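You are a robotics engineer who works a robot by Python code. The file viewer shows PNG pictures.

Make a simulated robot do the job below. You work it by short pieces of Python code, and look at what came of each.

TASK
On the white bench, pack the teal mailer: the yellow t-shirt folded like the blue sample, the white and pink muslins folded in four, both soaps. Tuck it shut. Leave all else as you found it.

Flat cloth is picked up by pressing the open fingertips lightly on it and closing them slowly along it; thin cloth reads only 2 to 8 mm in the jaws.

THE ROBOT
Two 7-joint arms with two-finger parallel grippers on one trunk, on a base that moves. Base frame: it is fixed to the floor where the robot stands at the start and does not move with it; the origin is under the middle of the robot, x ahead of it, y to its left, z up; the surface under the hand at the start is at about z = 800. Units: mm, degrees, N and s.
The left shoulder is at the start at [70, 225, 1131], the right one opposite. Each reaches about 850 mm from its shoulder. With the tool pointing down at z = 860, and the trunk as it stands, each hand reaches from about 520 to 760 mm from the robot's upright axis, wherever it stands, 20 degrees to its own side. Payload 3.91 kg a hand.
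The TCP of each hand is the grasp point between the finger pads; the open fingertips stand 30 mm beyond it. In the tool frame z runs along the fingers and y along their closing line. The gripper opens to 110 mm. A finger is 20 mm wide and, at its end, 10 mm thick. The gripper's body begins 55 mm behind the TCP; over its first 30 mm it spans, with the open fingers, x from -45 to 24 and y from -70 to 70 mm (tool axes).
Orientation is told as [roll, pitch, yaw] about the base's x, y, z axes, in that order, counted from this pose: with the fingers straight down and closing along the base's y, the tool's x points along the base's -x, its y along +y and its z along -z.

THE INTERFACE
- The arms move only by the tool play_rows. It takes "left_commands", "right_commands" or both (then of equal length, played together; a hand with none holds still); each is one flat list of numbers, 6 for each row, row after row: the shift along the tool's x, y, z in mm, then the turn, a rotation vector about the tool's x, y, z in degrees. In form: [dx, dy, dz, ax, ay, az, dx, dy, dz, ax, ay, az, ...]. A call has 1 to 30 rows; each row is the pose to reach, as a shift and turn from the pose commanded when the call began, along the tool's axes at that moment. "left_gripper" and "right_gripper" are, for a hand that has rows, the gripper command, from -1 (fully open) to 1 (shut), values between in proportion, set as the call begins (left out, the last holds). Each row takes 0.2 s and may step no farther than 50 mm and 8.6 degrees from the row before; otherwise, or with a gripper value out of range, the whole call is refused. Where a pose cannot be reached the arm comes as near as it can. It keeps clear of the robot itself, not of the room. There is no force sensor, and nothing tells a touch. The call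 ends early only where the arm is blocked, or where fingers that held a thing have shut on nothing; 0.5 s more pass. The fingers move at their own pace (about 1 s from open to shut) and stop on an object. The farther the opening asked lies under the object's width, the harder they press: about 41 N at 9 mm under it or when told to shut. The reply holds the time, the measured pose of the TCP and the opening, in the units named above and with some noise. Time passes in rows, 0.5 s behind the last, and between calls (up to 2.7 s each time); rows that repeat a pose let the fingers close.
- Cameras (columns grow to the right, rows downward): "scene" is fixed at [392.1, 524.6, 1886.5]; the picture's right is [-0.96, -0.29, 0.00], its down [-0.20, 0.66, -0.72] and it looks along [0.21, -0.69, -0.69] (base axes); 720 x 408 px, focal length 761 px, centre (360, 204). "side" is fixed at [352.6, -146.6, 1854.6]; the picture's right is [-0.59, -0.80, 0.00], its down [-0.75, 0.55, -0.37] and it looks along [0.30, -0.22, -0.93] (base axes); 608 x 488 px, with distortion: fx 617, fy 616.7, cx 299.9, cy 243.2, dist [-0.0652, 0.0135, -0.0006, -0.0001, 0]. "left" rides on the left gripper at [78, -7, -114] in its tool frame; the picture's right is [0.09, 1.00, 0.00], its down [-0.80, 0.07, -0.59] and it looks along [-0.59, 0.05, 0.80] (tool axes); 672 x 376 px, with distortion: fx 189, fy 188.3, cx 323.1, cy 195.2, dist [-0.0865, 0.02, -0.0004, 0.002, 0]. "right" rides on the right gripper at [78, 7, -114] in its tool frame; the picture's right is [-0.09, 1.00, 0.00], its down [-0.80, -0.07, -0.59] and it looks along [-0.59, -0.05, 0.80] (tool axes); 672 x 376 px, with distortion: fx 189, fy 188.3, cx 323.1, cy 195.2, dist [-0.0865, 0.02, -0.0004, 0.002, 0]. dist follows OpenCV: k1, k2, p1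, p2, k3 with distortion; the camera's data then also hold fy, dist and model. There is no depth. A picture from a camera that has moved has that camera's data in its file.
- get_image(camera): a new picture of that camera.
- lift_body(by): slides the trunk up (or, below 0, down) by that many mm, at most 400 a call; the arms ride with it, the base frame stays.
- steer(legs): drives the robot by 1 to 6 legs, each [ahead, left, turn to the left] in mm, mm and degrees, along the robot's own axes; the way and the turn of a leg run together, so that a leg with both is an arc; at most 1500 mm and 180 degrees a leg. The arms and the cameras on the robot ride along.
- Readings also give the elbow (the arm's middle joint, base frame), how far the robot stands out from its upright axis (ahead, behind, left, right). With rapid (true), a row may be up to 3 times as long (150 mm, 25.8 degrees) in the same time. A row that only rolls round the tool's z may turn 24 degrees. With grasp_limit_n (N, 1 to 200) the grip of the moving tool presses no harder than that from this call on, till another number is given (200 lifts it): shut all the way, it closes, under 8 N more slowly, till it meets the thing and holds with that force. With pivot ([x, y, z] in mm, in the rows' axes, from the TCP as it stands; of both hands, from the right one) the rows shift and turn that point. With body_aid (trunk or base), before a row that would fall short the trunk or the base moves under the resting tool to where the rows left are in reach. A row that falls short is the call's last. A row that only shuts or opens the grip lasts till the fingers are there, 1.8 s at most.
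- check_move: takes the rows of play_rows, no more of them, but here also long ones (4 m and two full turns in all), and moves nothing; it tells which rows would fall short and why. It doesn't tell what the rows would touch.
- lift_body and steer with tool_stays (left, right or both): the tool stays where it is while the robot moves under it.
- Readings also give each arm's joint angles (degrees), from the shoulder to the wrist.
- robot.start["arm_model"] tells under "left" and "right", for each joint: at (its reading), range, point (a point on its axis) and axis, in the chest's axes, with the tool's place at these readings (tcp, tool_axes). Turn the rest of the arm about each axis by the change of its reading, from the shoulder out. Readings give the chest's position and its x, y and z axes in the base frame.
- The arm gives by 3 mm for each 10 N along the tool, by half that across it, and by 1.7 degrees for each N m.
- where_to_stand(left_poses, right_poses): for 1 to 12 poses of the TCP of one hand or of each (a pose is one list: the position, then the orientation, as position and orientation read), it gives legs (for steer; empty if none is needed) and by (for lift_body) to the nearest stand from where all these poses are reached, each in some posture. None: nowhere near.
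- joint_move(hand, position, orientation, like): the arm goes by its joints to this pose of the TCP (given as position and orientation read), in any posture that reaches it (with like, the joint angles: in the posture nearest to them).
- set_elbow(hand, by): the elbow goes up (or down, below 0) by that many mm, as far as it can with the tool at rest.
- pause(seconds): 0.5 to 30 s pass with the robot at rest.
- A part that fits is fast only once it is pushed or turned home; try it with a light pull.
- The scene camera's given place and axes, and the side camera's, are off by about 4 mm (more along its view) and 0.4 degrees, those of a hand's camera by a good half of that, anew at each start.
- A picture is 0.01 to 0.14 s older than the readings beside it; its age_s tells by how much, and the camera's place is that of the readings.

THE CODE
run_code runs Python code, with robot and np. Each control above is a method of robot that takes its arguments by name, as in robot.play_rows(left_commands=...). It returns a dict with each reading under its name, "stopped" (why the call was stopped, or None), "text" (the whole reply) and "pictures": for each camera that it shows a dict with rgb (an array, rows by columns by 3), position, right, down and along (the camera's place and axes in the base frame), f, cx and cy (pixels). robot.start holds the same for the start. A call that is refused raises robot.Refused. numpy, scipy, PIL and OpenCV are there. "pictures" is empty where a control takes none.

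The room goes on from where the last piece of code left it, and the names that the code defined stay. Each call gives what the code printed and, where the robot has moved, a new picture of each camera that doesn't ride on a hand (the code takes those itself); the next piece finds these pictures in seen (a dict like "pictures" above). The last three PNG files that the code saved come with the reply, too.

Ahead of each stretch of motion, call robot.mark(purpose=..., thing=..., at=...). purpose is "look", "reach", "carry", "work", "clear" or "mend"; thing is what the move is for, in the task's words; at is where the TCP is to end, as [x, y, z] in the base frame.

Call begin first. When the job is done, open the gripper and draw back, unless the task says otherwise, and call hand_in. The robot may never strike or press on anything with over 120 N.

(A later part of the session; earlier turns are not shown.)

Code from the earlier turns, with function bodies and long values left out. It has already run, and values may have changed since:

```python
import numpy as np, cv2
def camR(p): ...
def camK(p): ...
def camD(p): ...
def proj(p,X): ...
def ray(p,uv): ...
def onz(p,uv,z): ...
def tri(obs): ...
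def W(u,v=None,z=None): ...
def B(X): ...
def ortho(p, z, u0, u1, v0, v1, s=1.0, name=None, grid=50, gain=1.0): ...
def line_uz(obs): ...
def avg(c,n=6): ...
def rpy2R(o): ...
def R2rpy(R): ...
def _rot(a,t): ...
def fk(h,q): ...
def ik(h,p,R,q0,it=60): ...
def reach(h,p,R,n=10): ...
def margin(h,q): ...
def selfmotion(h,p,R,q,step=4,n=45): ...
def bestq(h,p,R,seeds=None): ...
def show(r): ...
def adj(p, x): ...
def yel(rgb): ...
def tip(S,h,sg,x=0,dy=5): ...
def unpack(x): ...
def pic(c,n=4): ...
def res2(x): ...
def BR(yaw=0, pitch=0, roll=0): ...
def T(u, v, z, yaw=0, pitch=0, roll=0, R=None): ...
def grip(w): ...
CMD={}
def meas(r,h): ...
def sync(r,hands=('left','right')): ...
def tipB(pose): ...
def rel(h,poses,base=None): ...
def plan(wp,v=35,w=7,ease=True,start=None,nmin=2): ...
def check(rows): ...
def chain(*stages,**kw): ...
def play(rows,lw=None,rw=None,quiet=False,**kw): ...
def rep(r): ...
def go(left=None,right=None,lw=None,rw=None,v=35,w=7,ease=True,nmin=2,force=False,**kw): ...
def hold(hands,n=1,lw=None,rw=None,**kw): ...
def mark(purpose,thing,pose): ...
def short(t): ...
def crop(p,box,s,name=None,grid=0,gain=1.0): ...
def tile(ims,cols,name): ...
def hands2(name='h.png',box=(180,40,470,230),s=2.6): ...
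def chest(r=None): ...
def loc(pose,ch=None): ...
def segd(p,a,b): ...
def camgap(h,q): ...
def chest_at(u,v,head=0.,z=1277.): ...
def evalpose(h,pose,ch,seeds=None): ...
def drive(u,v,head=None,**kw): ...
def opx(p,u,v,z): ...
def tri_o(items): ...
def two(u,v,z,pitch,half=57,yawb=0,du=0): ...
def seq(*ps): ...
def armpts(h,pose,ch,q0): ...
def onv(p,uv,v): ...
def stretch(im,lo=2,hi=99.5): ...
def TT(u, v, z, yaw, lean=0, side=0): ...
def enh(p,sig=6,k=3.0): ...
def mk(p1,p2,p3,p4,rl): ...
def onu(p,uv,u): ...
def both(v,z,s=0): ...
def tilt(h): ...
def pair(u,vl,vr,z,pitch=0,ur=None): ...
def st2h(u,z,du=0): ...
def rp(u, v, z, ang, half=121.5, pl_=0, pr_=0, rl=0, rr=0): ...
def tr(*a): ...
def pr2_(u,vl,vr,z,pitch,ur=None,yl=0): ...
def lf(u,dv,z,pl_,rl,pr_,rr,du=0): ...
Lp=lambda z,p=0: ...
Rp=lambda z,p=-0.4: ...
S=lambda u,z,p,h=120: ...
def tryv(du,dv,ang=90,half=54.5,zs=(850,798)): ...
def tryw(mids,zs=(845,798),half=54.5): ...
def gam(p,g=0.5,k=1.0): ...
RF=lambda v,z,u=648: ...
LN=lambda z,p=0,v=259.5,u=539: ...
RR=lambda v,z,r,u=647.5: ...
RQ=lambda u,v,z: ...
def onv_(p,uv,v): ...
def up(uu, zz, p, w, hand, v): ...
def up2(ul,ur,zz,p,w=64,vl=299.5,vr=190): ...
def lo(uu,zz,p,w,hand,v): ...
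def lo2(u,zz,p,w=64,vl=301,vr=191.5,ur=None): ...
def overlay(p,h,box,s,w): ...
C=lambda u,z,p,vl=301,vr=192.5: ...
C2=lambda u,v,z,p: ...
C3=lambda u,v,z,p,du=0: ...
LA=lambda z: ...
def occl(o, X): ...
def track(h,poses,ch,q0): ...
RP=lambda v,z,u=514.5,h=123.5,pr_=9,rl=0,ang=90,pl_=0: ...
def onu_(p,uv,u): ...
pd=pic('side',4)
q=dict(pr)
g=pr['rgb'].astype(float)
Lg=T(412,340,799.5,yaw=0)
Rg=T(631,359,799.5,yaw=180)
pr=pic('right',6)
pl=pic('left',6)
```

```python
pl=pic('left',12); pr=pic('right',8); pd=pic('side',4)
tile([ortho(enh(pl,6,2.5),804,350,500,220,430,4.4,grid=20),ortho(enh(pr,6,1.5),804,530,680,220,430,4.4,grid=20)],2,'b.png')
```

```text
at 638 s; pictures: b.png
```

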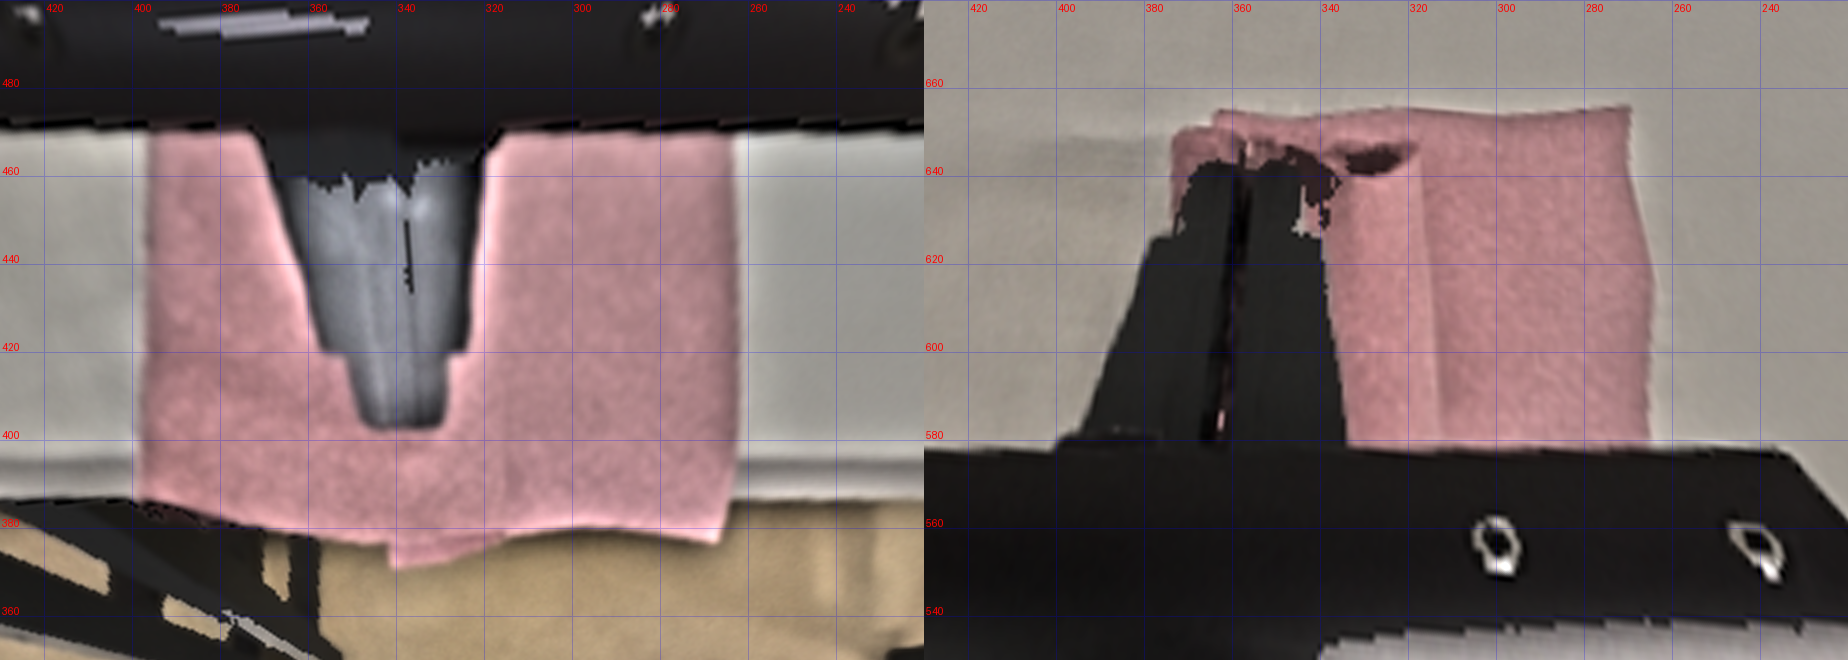

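```python
mark('mend','pink muslin',T(631,357,828,yaw=180))
go(left=[T(412,339,812,yaw=0)],right=[CMD['right']],rw=0,v=12,grasp_limit_n=22,quiet=True)
go(left=[T(413,352,821,yaw=0,roll=-1),T(413,358,818,yaw=0,roll=-1.6)],right=[T(631,358,815,yaw=180),T(631,357,828,yaw=180)],lw=34,v=8,nmin=4)
for rl in (-1.6,1.6):
    P=T(413,358,800,roll=rl); print(rl,B(P[0]+30*P[1][:,2]+22*P[1][:,1]).round(1))
pl=pic('left',8); pr=pic('right',8)
tile([crop(enh(pl,6,2),(190,105,400,225),4.3,grid=10),crop(enh(pr,6,2),(250,105,430,225),5,grid=10)],2,'a.png')
tile([ortho(enh(pl,6,2.5),804,350,500,220,430,4.4,grid=20),ortho(enh(pr,6,1.5),804,530,680,220,430,4.4,grid=20)],2,'b.png')
```

```text
t 639.9 base [93.5, 127.8, 15.3] chest z 1341.8
  left tip [413.  356.3 818.3] err [-0.  -1.7  0.3] ang 0.1 w 34.0 q [76, -1, -118, 74, -58, -4, 131] el [ 224.  524. 1262.]
  right tip [631.7 356.3 828.5] err [ 0.7 -0.7  0.5] ang 0.2 w 2.0 q [78, 10, -123, 43, -56, 16, -14] el [ 489.  142. 1270.]
-1.6 [413.  380.  799.4]
1.6 [413.  380.  800.6]
at 640 s; pictures: scene, side, a.png, b.png
```

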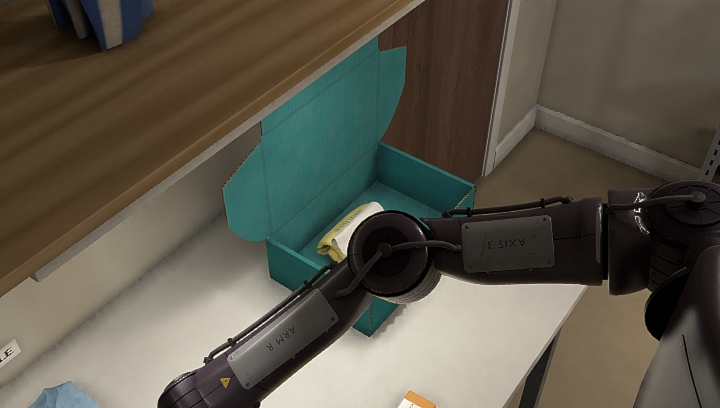

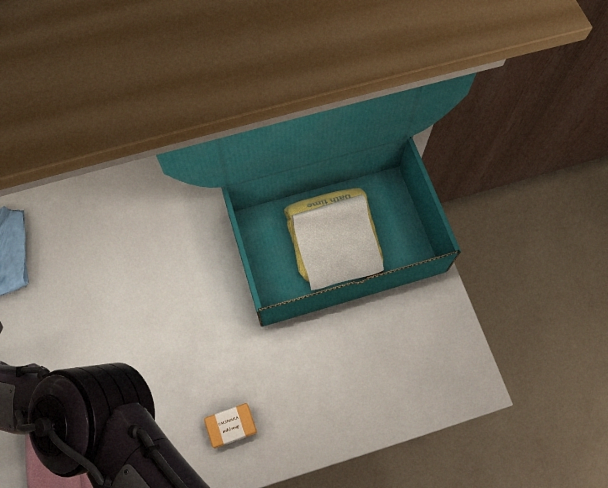

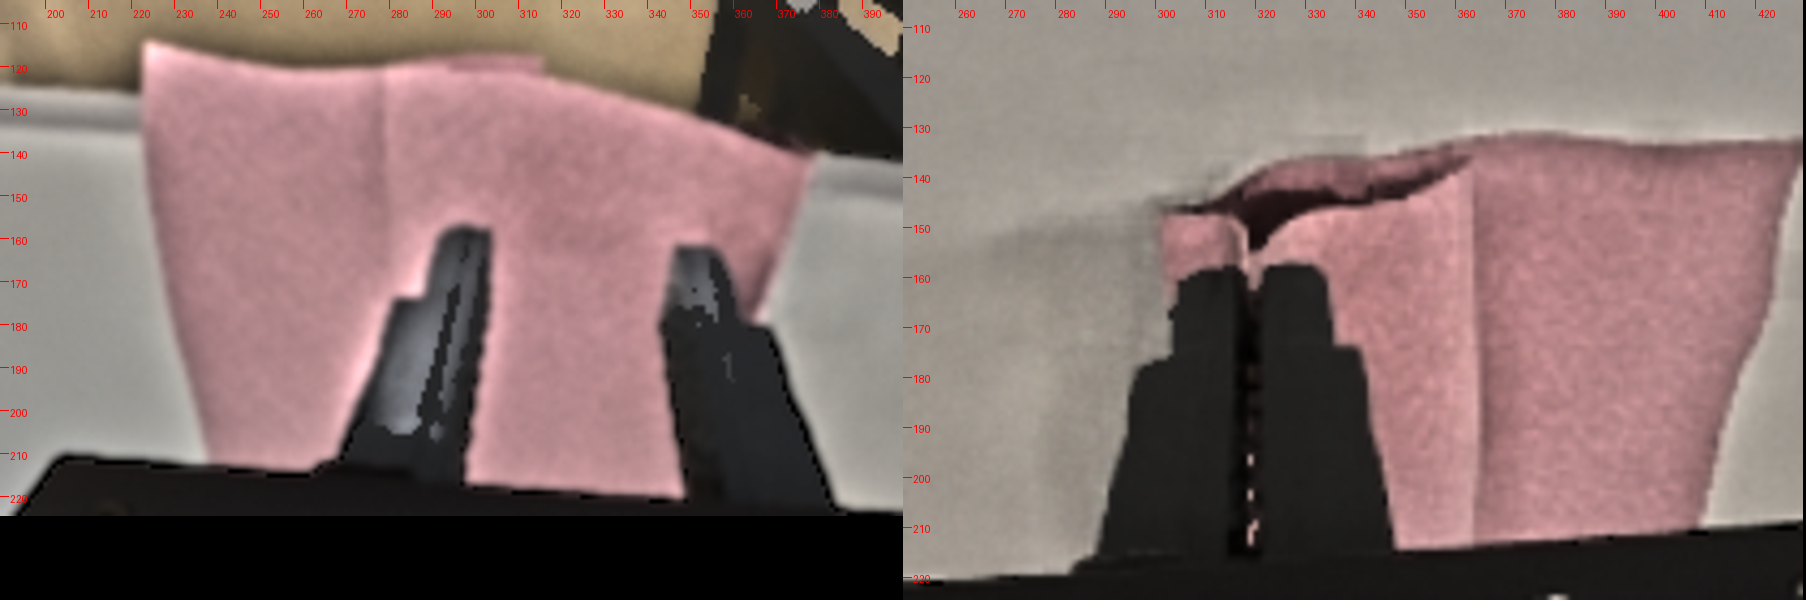

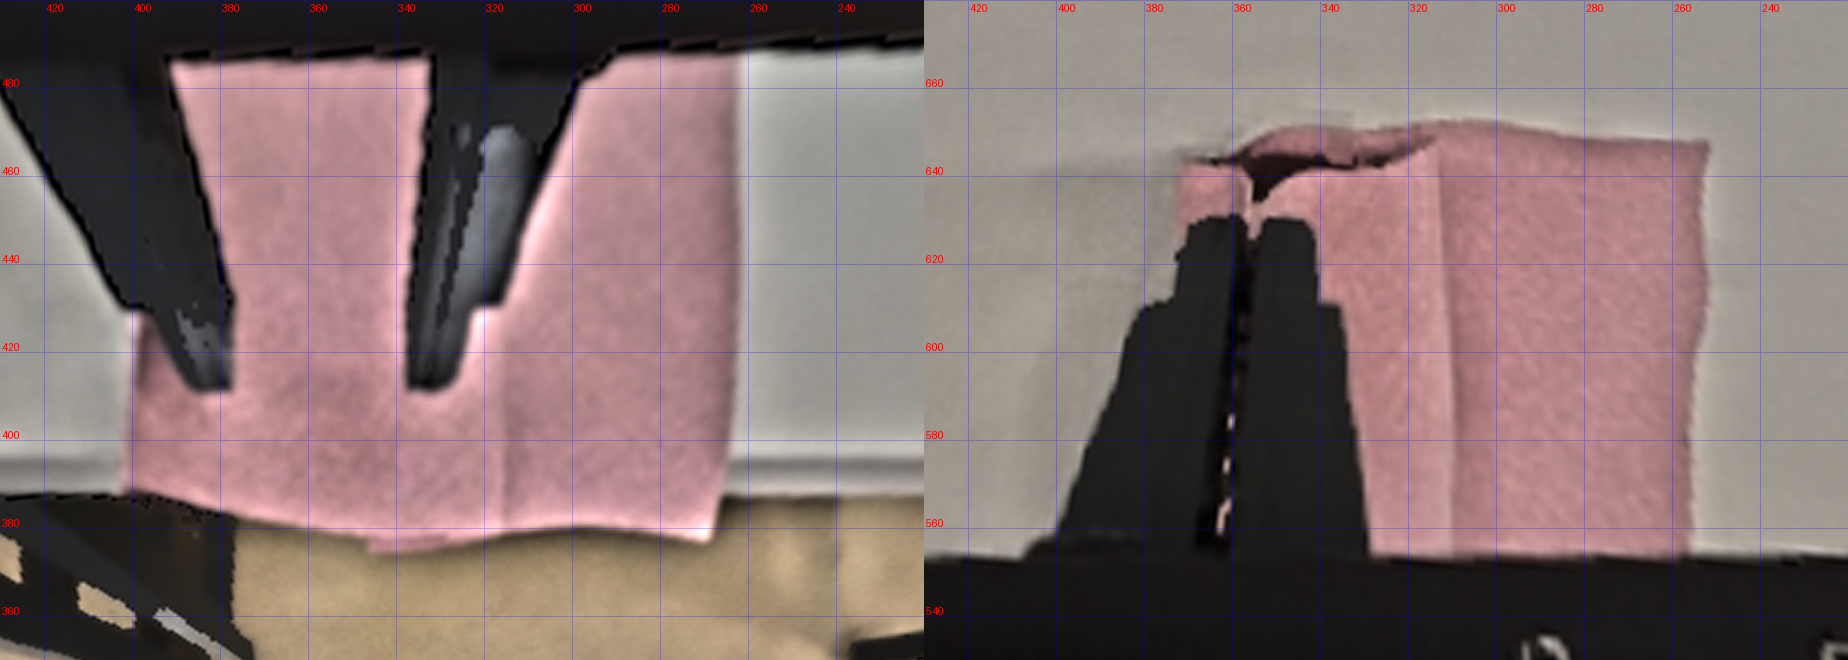

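```python
Lg=T(413,360,799,yaw=0,roll=-1.6)
mark('mend','pink muslin',Lg)
go(left=[Lg],v=10)
hold(['left'],7,lw=0,grasp_limit_n=7)
pl=pic('left',8); pr=pic('right',8)
tile([crop(enh(pl,6,2),(190,105,400,225),4.3,grid=10),crop(enh(pr,6,2),(250,105,430,225),5,grid=10)],2,'a.png')
```

```text
t 641.0 base [93.5, 127.8, 15.3] chest z 1341.9
  left tip [413.5 358.1 802. ] err [ 0.5 -1.9  3. ] ang 0.1 w 33.8 q [74, -2, -120, 70, -56, -5, 130] el [ 224.  518. 1252.]
  right tip [631.2 356.  828.7] err [ 0.2 -1.   0.7] ang 0.3 w 2.0 q [78, 10, -123, 43, -56, 16, -14] el [ 489.  142. 1270.]
t 647.4 base [93.5, 127.8, 15.3] chest z 1343.0
  left tip [413.9 357.4 801.7] err [ 0.9 -2.6  2.7] ang 0.3 w 0.0 q [75, -2, -121, 70, -56, -4, 130] el [ 225.  517. 1255.]
  right tip [631.4 356.1 828.4] err [ 0.4 -0.9  0.4] ang 0.2 w 2.0 q [78, 10, -123, 42, -56, 16, -14] el [ 488.  143. 1270.]
at 647 s; pictures: scene, side, a.png
```

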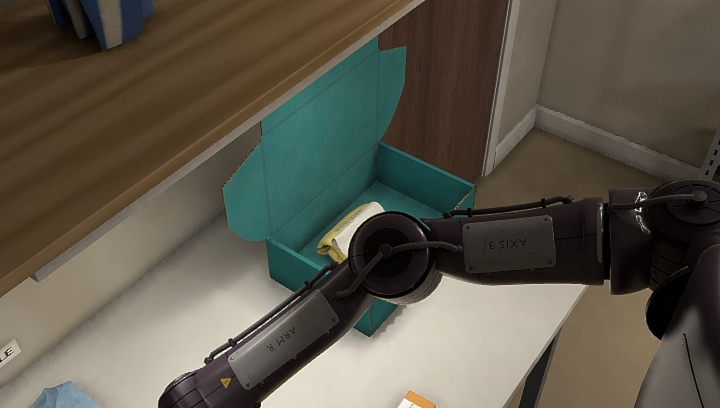

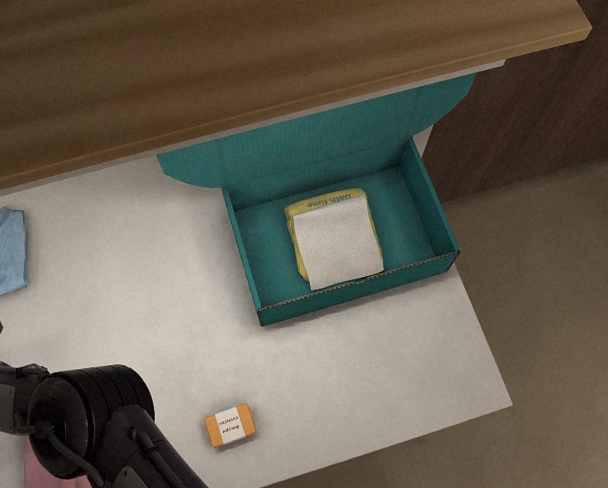

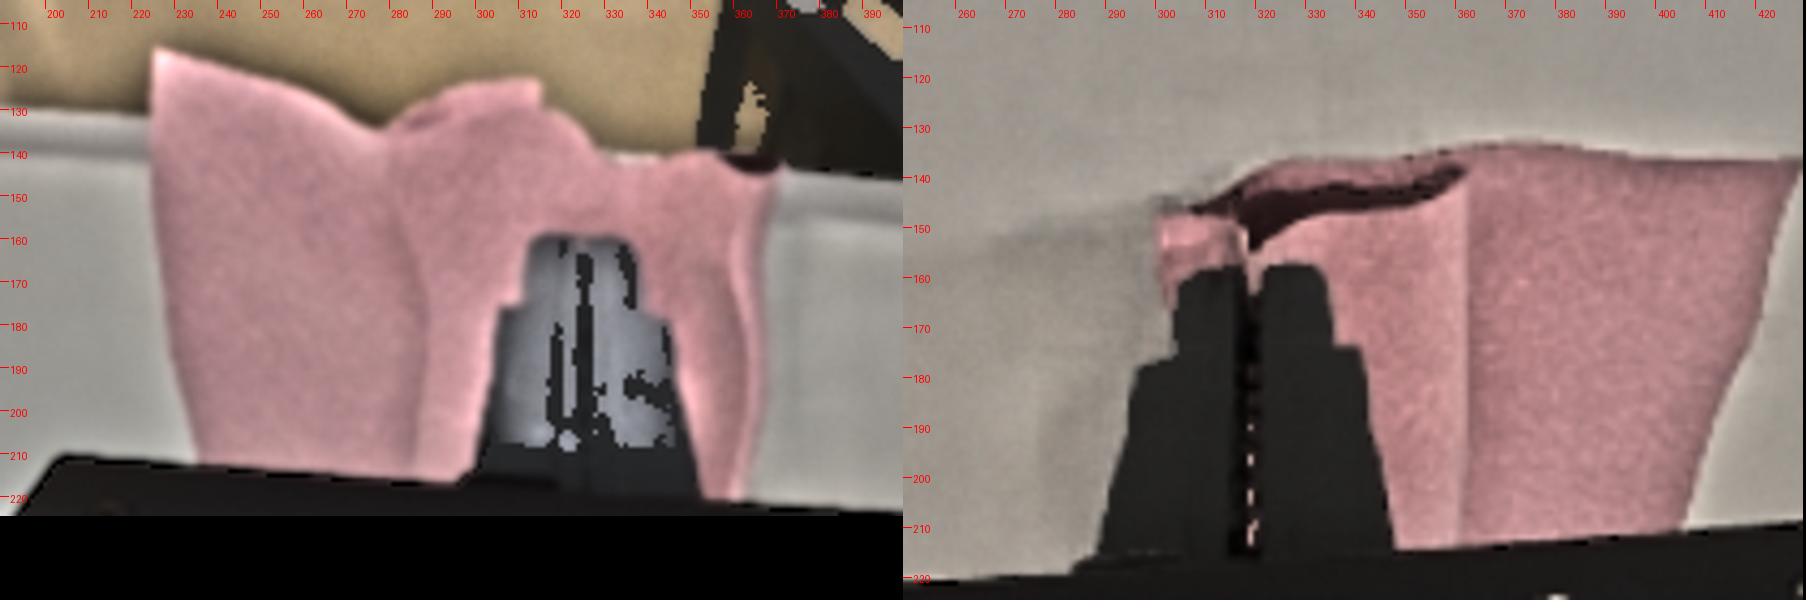

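```python
mark('mend','pink muslin',T(448,360,799,yaw=0))
go(left=[T(414,360,813,yaw=0,roll=-1.6)],v=12,quiet=True,grasp_limit_n=22)
go(left=[T(430,360,826,yaw=0,roll=-1),T(448,360,824,yaw=0,roll=-0.8)],lw=43,v=12,nmin=4)
pl=pic('left',8); pr=pic('right',8); pd=pic('side',8)
tile([ortho(enh(pl,6,2.5),806,350,540,220,430,4.4,grid=20),ortho(enh(pd,6,2.5),806,450,640,220,430,4.4,grid=20)],2,'b.png')
```

```text
t 649.6 base [93.5, 127.8, 15.3] chest z 1343.0
  left tip [448.2 358.2 824.5] err [ 0.2 -1.8  0.5] ang 0.3 w 43.5 q [77, -6, -119, 63, -60, 0, 128] el [ 239.  497. 1265.]
  right tip [631.8 356.2 828.1] err [ 0.8 -0.8  0.1] ang 0.2 w 2.0 q [78, 10, -123, 43, -56, 16, -14] el [ 488.  143. 1270.]
at 650 s; pictures: scene, side, b.png
```

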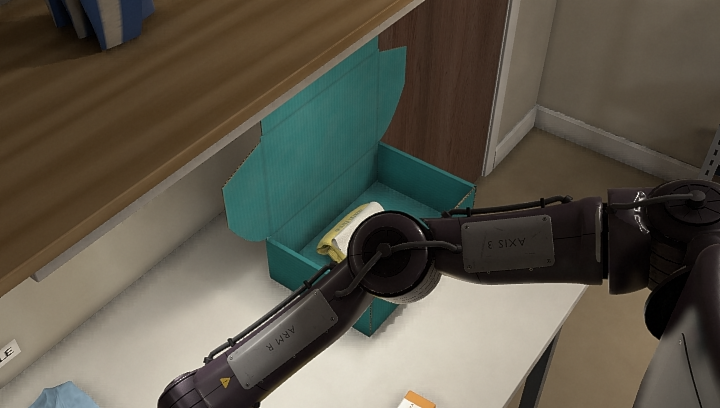

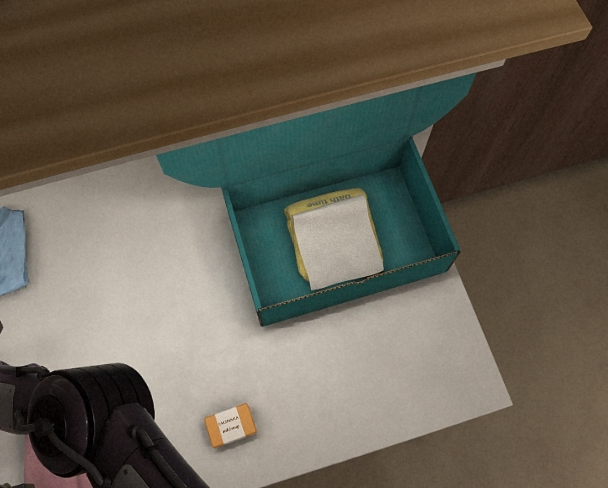

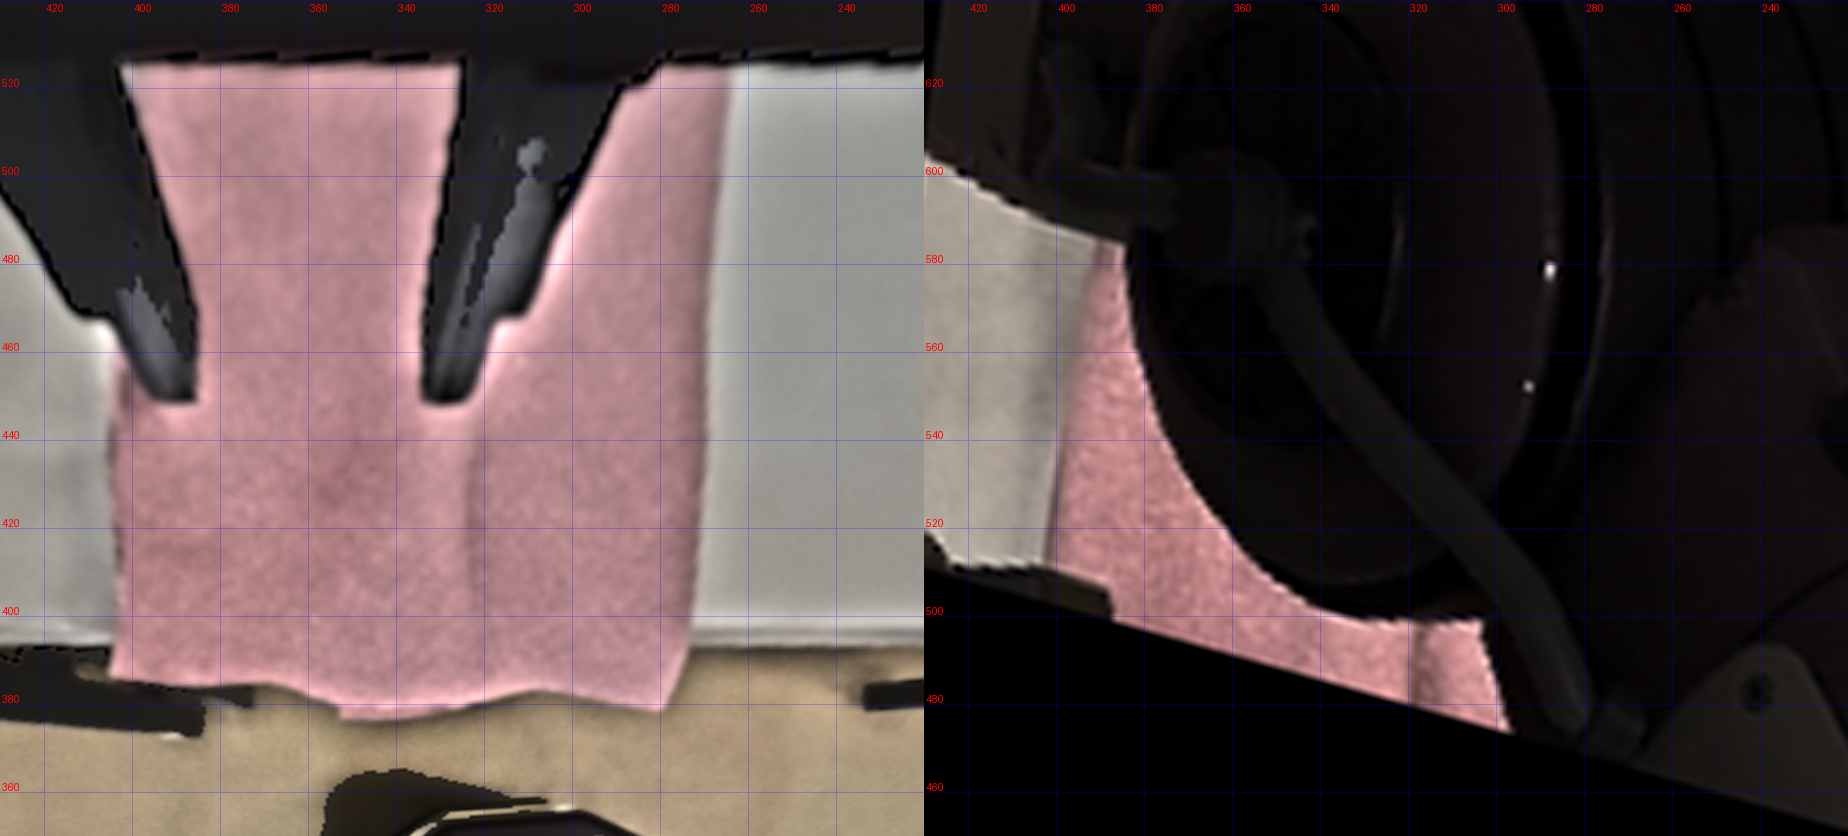

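```python
Lg=T(448,370.5,799,yaw=0,roll=-0.8)
mark('mend','pink muslin',Lg)
go(left=[T(448,369.5,818,yaw=0,roll=-0.8),Lg],v=10)
hold(['left'],8,lw=0,grasp_limit_n=7)
pl=pic('left',8); pr=pic('right',8)
tile([crop(enh(pl,6,2),(190,75,400,225),4.3,grid=10),crop(enh(pr,6,2),(250,105,430,225),5,grid=10)],2,'a.png')
```

```text
t 651.0 base [93.5, 127.9, 15.3] chest z 1343.2
  left tip [448.5 369.  801.4] err [ 0.5 -1.5  2.4] ang 0.2 w 43.4 q [74, -7, -120, 58, -57, 0, 125] el [ 236.  493. 1251.]
  right tip [631.2 356.2 828.8] err [ 0.2 -0.8  0.8] ang 0.3 w 2.0 q [78, 10, -123, 43, -56, 16, -14] el [ 488.  143. 1270.]
t 655.5 base [93.5, 127.8, 15.3] chest z 1343.0
  left tip [449.3 368.6 801.5] err [ 1.3 -1.9  2.5] ang 0.2 w 2.2 q [74, -7, -120, 58, -57, 0, 125] el [ 235.  493. 1250.]
  right tip [631.4 356.1 828.5] err [ 0.4 -0.9  0.5] ang 0.2 w 2.0 q [78, 10, -123, 42, -56, 16, -14] el [ 488.  143. 1270.]
at 656 s; pictures: scene, side, a.png
```

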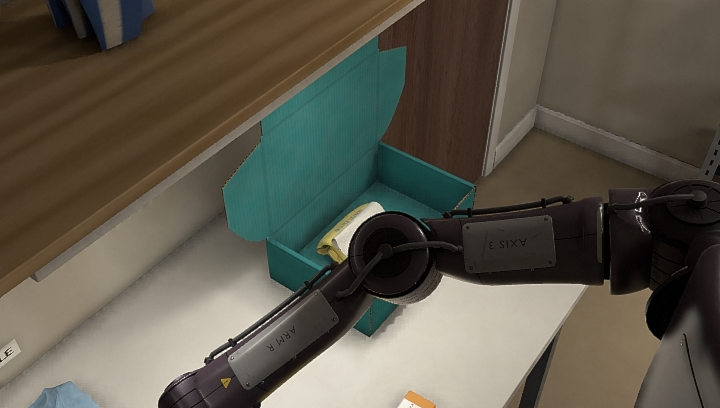

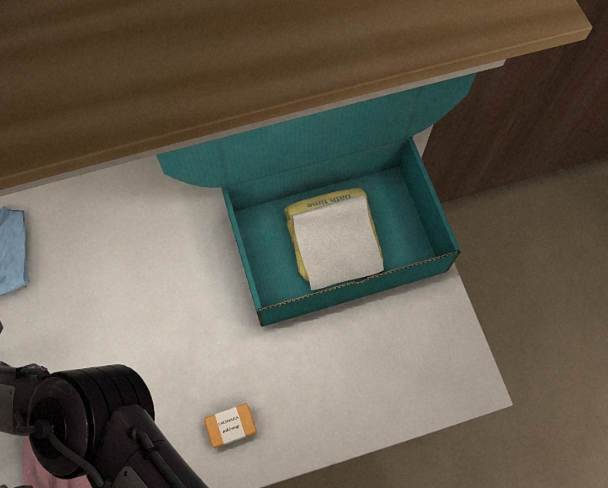

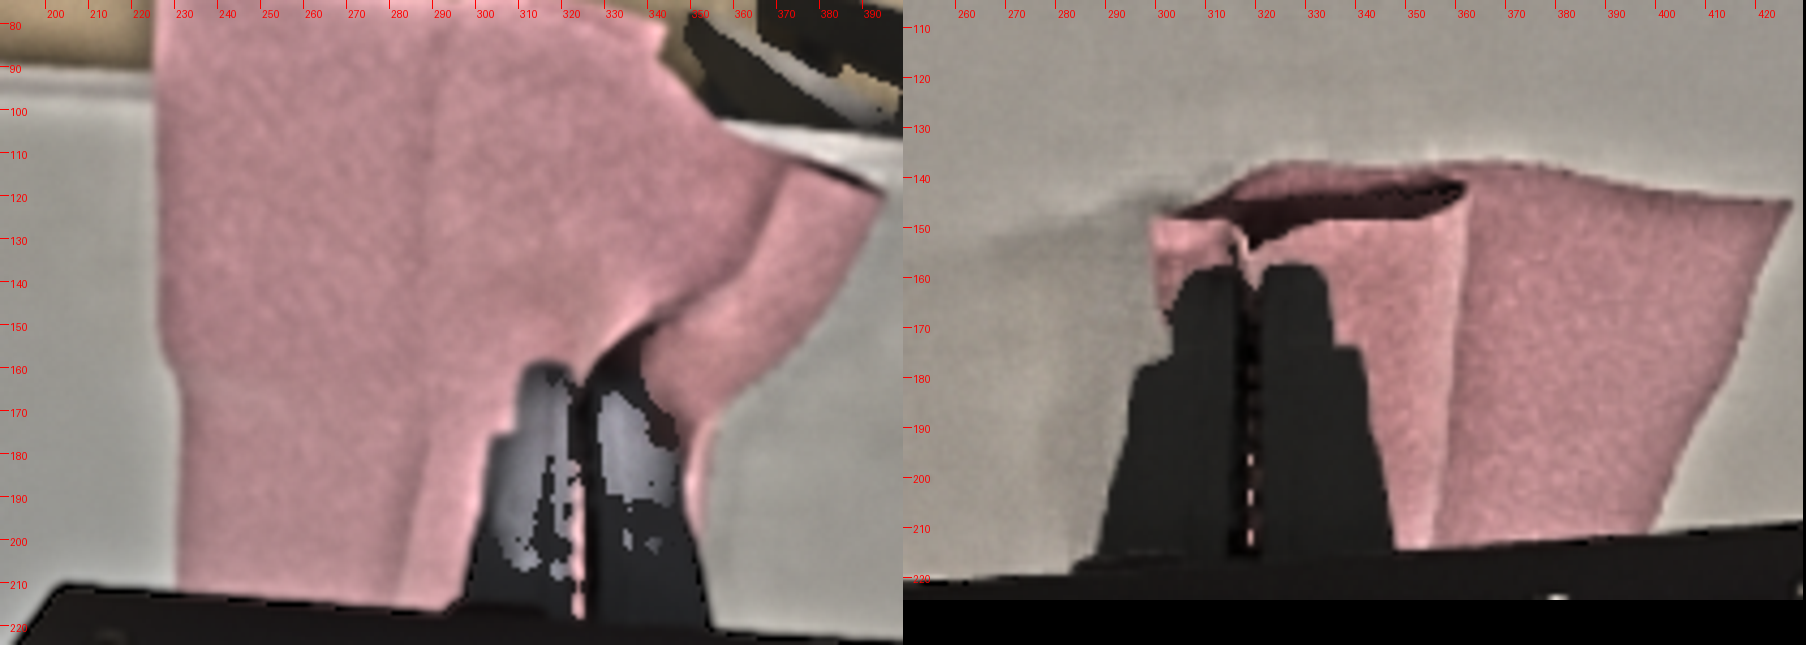

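```python
Ls=[T(448,368,830,yaw=0),T(448,352,872,yaw=0),T(448,335,888,yaw=0)]
Rs=[T(631,355,845,yaw=180),T(631,337,876,yaw=180),T(631,318,888,yaw=180)]
mark('mend','pink muslin',Rs[-1])
hold(['left'],2,lw=0,grasp_limit_n=22,quiet=True)
go(left=Ls,right=Rs,v=14)
pl=pic('left',8); pr=pic('right',8); pd=pic('side',8)
tile([crop(enh(pl,6,2),(200,40,420,225),4.2,grid=20),crop(enh(pr,6,2),(230,80,430,225),4.6,grid=20)],2,'a.png')
crop(enh(pd,6,2),(0,340,180,488),5,'b.png',grid=20)
```

```text
t 658.8 base [93.5, 127.8, 15.3] chest z 1342.8
  left tip [448.5 333.2 887.6] err [ 0.5 -1.8 -0.4] ang 0.2 w 1.9 q [83, -6, -113, 72, -67, 0, 135] el [ 244.  501. 1298.]
  right tip [631.1 316.5 888.7] err [ 0.1 -1.5  0.7] ang 0.2 w 2.0 q [88, 23, -121, 65, -60, 11, -10] el [ 521.   81. 1322.]
at 659 s; pictures: scene, side, a.png, b.png
```

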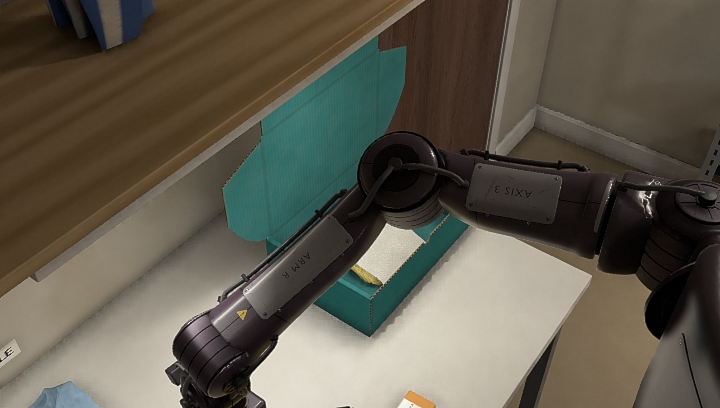

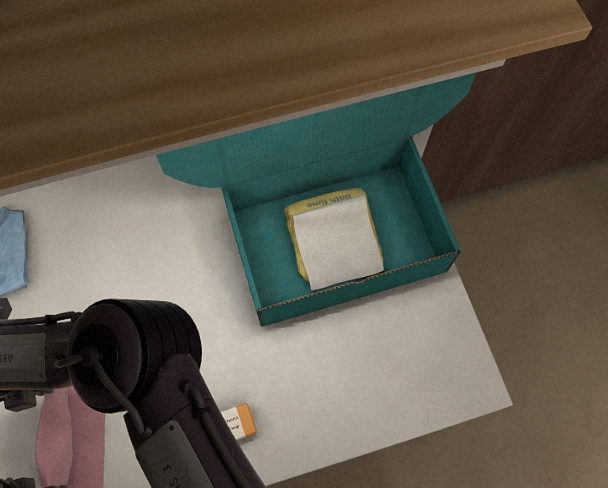

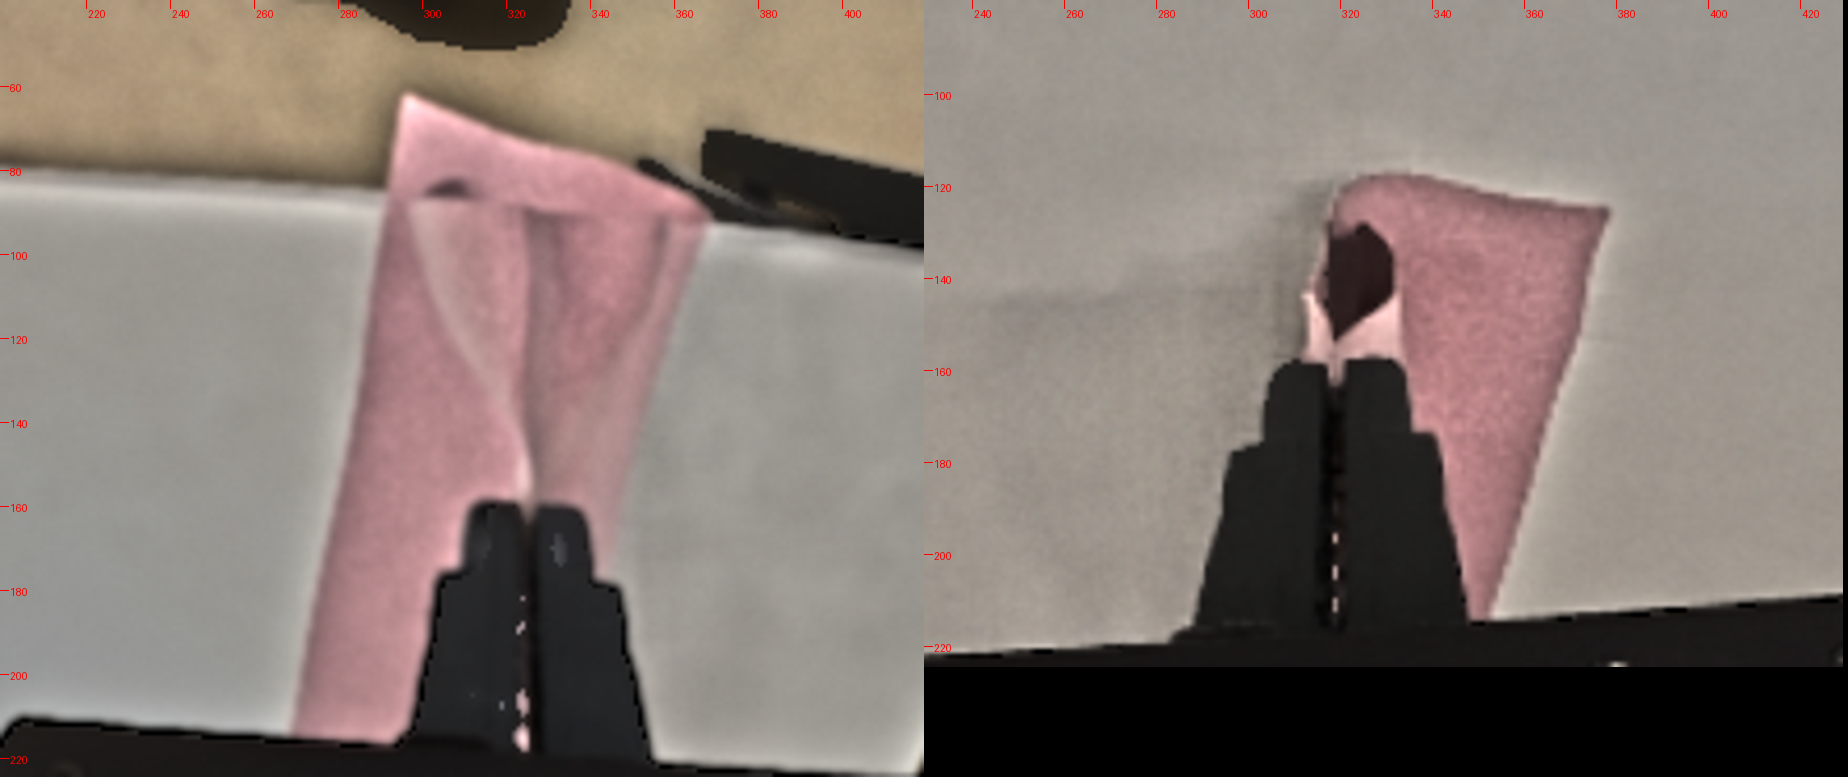

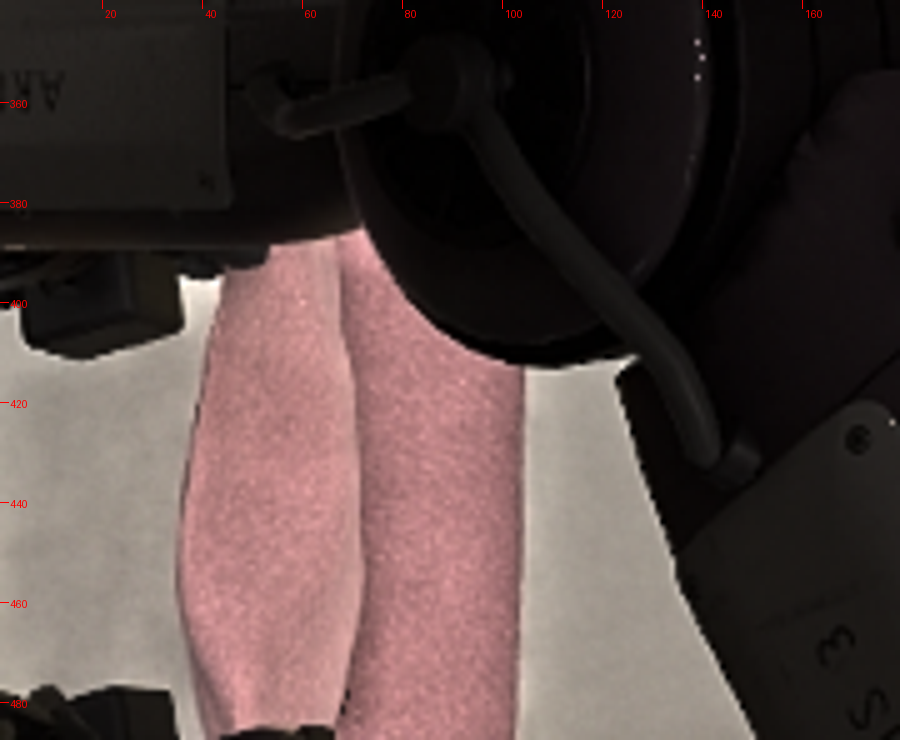

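```python
pl=pic('left',16); pr=pic('right',16)
tile([crop(pl,(280,50,380,130),9,grid=10,gain=1.15),crop(pr,(295,105,385,170),10,grid=10,gain=1.35)],2,'a.png')
for uv in ((319,153),(333,143),(331,133),(325,128),(312,143),(318,125),(335,117),(378,125)):
    print(uv,[onu_(pr,uv,u).round().tolist() for u in (640,644,648,652)])
for uv in ((325,87),(297,87),(305,82),(311,85),(358,91),(368,90),(296,62)):
    print(uv,[onu_(pl,uv,u).round().tolist() for u in (378,384,390)])
```

```text
(319, 153) [[640.0, 314.0, 876.0], [644.0, 314.0, 885.0], [648.0, 313.0, 894.0], [652.0, 313.0, 903.0]]
(333, 143) [[640.0, 301.0, 854.0], [644.0, 301.0, 865.0], [648.0, 301.0, 875.0], [652.0, 302.0, 886.0]]
(331, 133) [[640.0, 302.0, 823.0], [644.0, 302.0, 836.0], [648.0, 302.0, 848.0], [652.0, 302.0, 860.0]]
(325, 128) [[640.0, 308.0, 803.0], [644.0, 308.0, 816.0], [648.0, 308.0, 830.0], [652.0, 308.0, 843.0]]
(312, 143) [[640.0, 322.0, 849.0], [644.0, 321.0, 860.0], [648.0, 320.0, 871.0], [652.0, 319.0, 882.0]]
(318, 125) [[640.0, 317.0, 787.0], [644.0, 316.0, 801.0], [648.0, 316.0, 816.0], [652.0, 315.0, 830.0]]
(335, 117) [[640.0, 294.0, 754.0], [644.0, 294.0, 771.0], [648.0, 295.0, 787.0], [652.0, 296.0, 803.0]]
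(378, 125) [[640.0, 246.0, 808.0], [644.0, 250.0, 821.0], [648.0, 253.0, 834.0], [652.0, 256.0, 847.0]]
(325, 87) [[378.0, 327.0, 953.0], [384.0, 328.0, 895.0], [390.0, 330.0, 837.0]]
(297, 87) [[378.0, 318.0, 961.0], [384.0, 312.0, 908.0], [390.0, 306.0, 855.0]]
(305, 82) [[378.0, 319.0, 941.0], [384.0, 314.0, 874.0], [390.0, 309.0, 808.0]]
(311, 85) [[378.0, 322.0, 951.0], [384.0, 319.0, 891.0], [390.0, 316.0, 831.0]]
(358, 91) [[378.0, 339.0, 956.0], [384.0, 350.0, 899.0], [390.0, 360.0, 842.0]]
(368, 90) [[378.0, 345.0, 948.0], [384.0, 359.0, 886.0], [390.0, 373.0, 824.0]]
(296, 62) [[378.0, 245.0, 343.0], [384.0, 186.0, -161.0], [390.0, 127.0, -664.0]]
at 659 s; pictures: a.png
```

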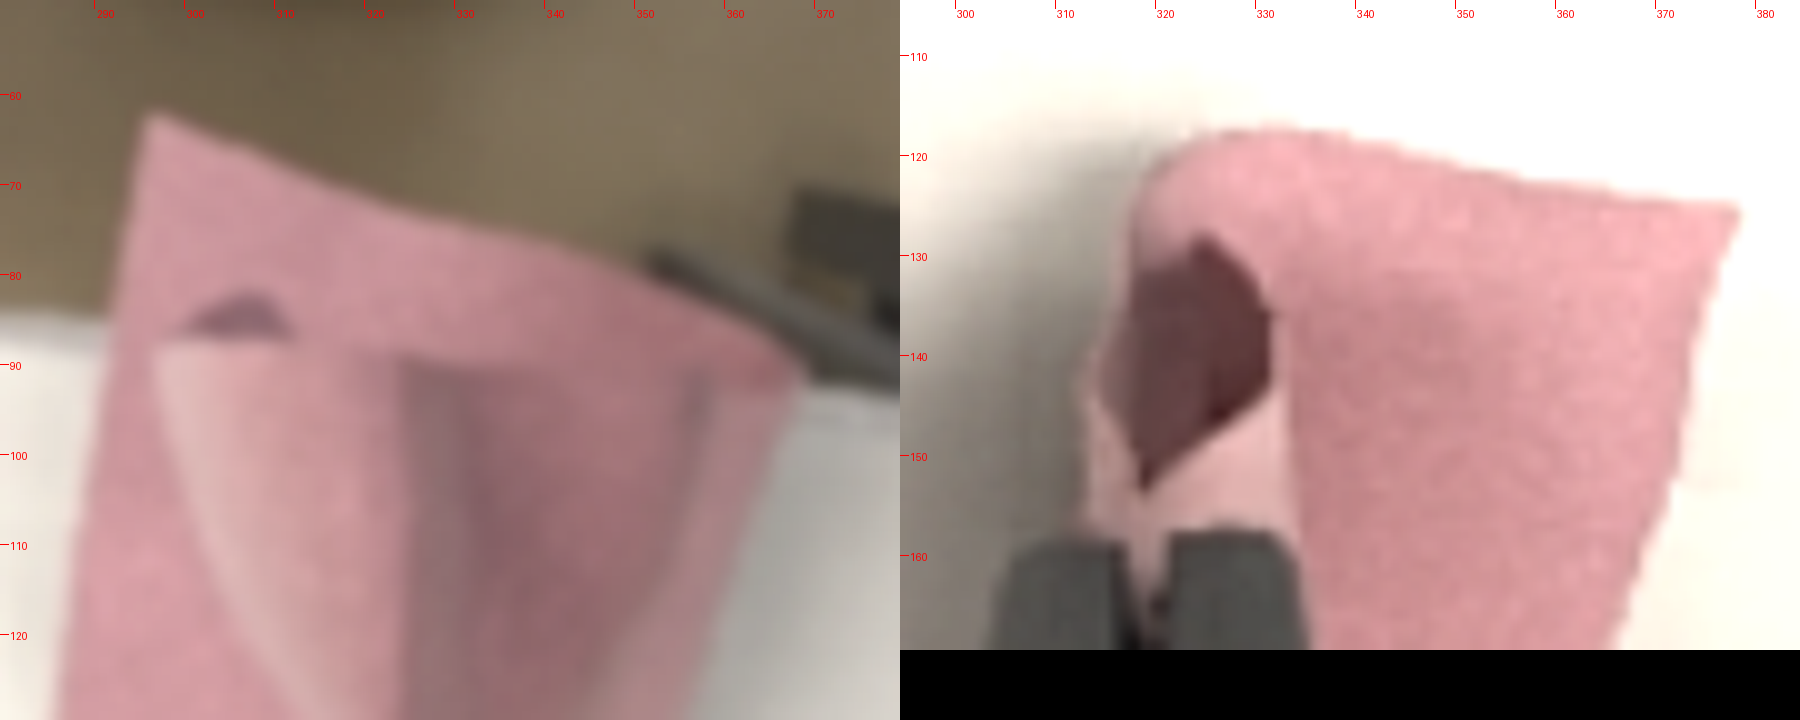

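```python
Ls=[T(443,291,881,yaw=-6)]
Rs=[T(624,263,880,yaw=174)]
mark('mend','pink muslin',Rs[-1])
go(left=Ls,right=Rs,v=12)
def look3(zl=802):
    global pl,pr,pd
    pl=pic('left',10); pr=pic('right',10); pd=pic('side',8)
    tile([crop(pl,(230,40,420,225),4.2,grid=20,gain=1.1),crop(pr,(240,90,410,225),5,grid=20,gain=1.15)],2,'a.png')
    tile([ortho(enh(q,6,1.5),zl,340,700,190,440,2.4,grid=50) for q in (pl,pr,pd)],3,'b.png')
look3()
```

```text
t 661.2 base [93.5, 127.9, 15.3] chest z 1341.2
  left tip [443.5 289.3 881.3] err [ 0.5 -1.7  0.3] ang 0.1 w 1.9 q [82, -12, -114, 71, -66, 0, 134] el [ 255.  473. 1295.]
  right tip [623.8 261.3 880.6] err [-0.2 -1.7  0.6] ang 0.2 w 2.0 q [88, 34, -120, 76, -59, 5, -5] el [ 530.   29. 1322.]
at 661 s; pictures: scene, side, a.png, b.png
```

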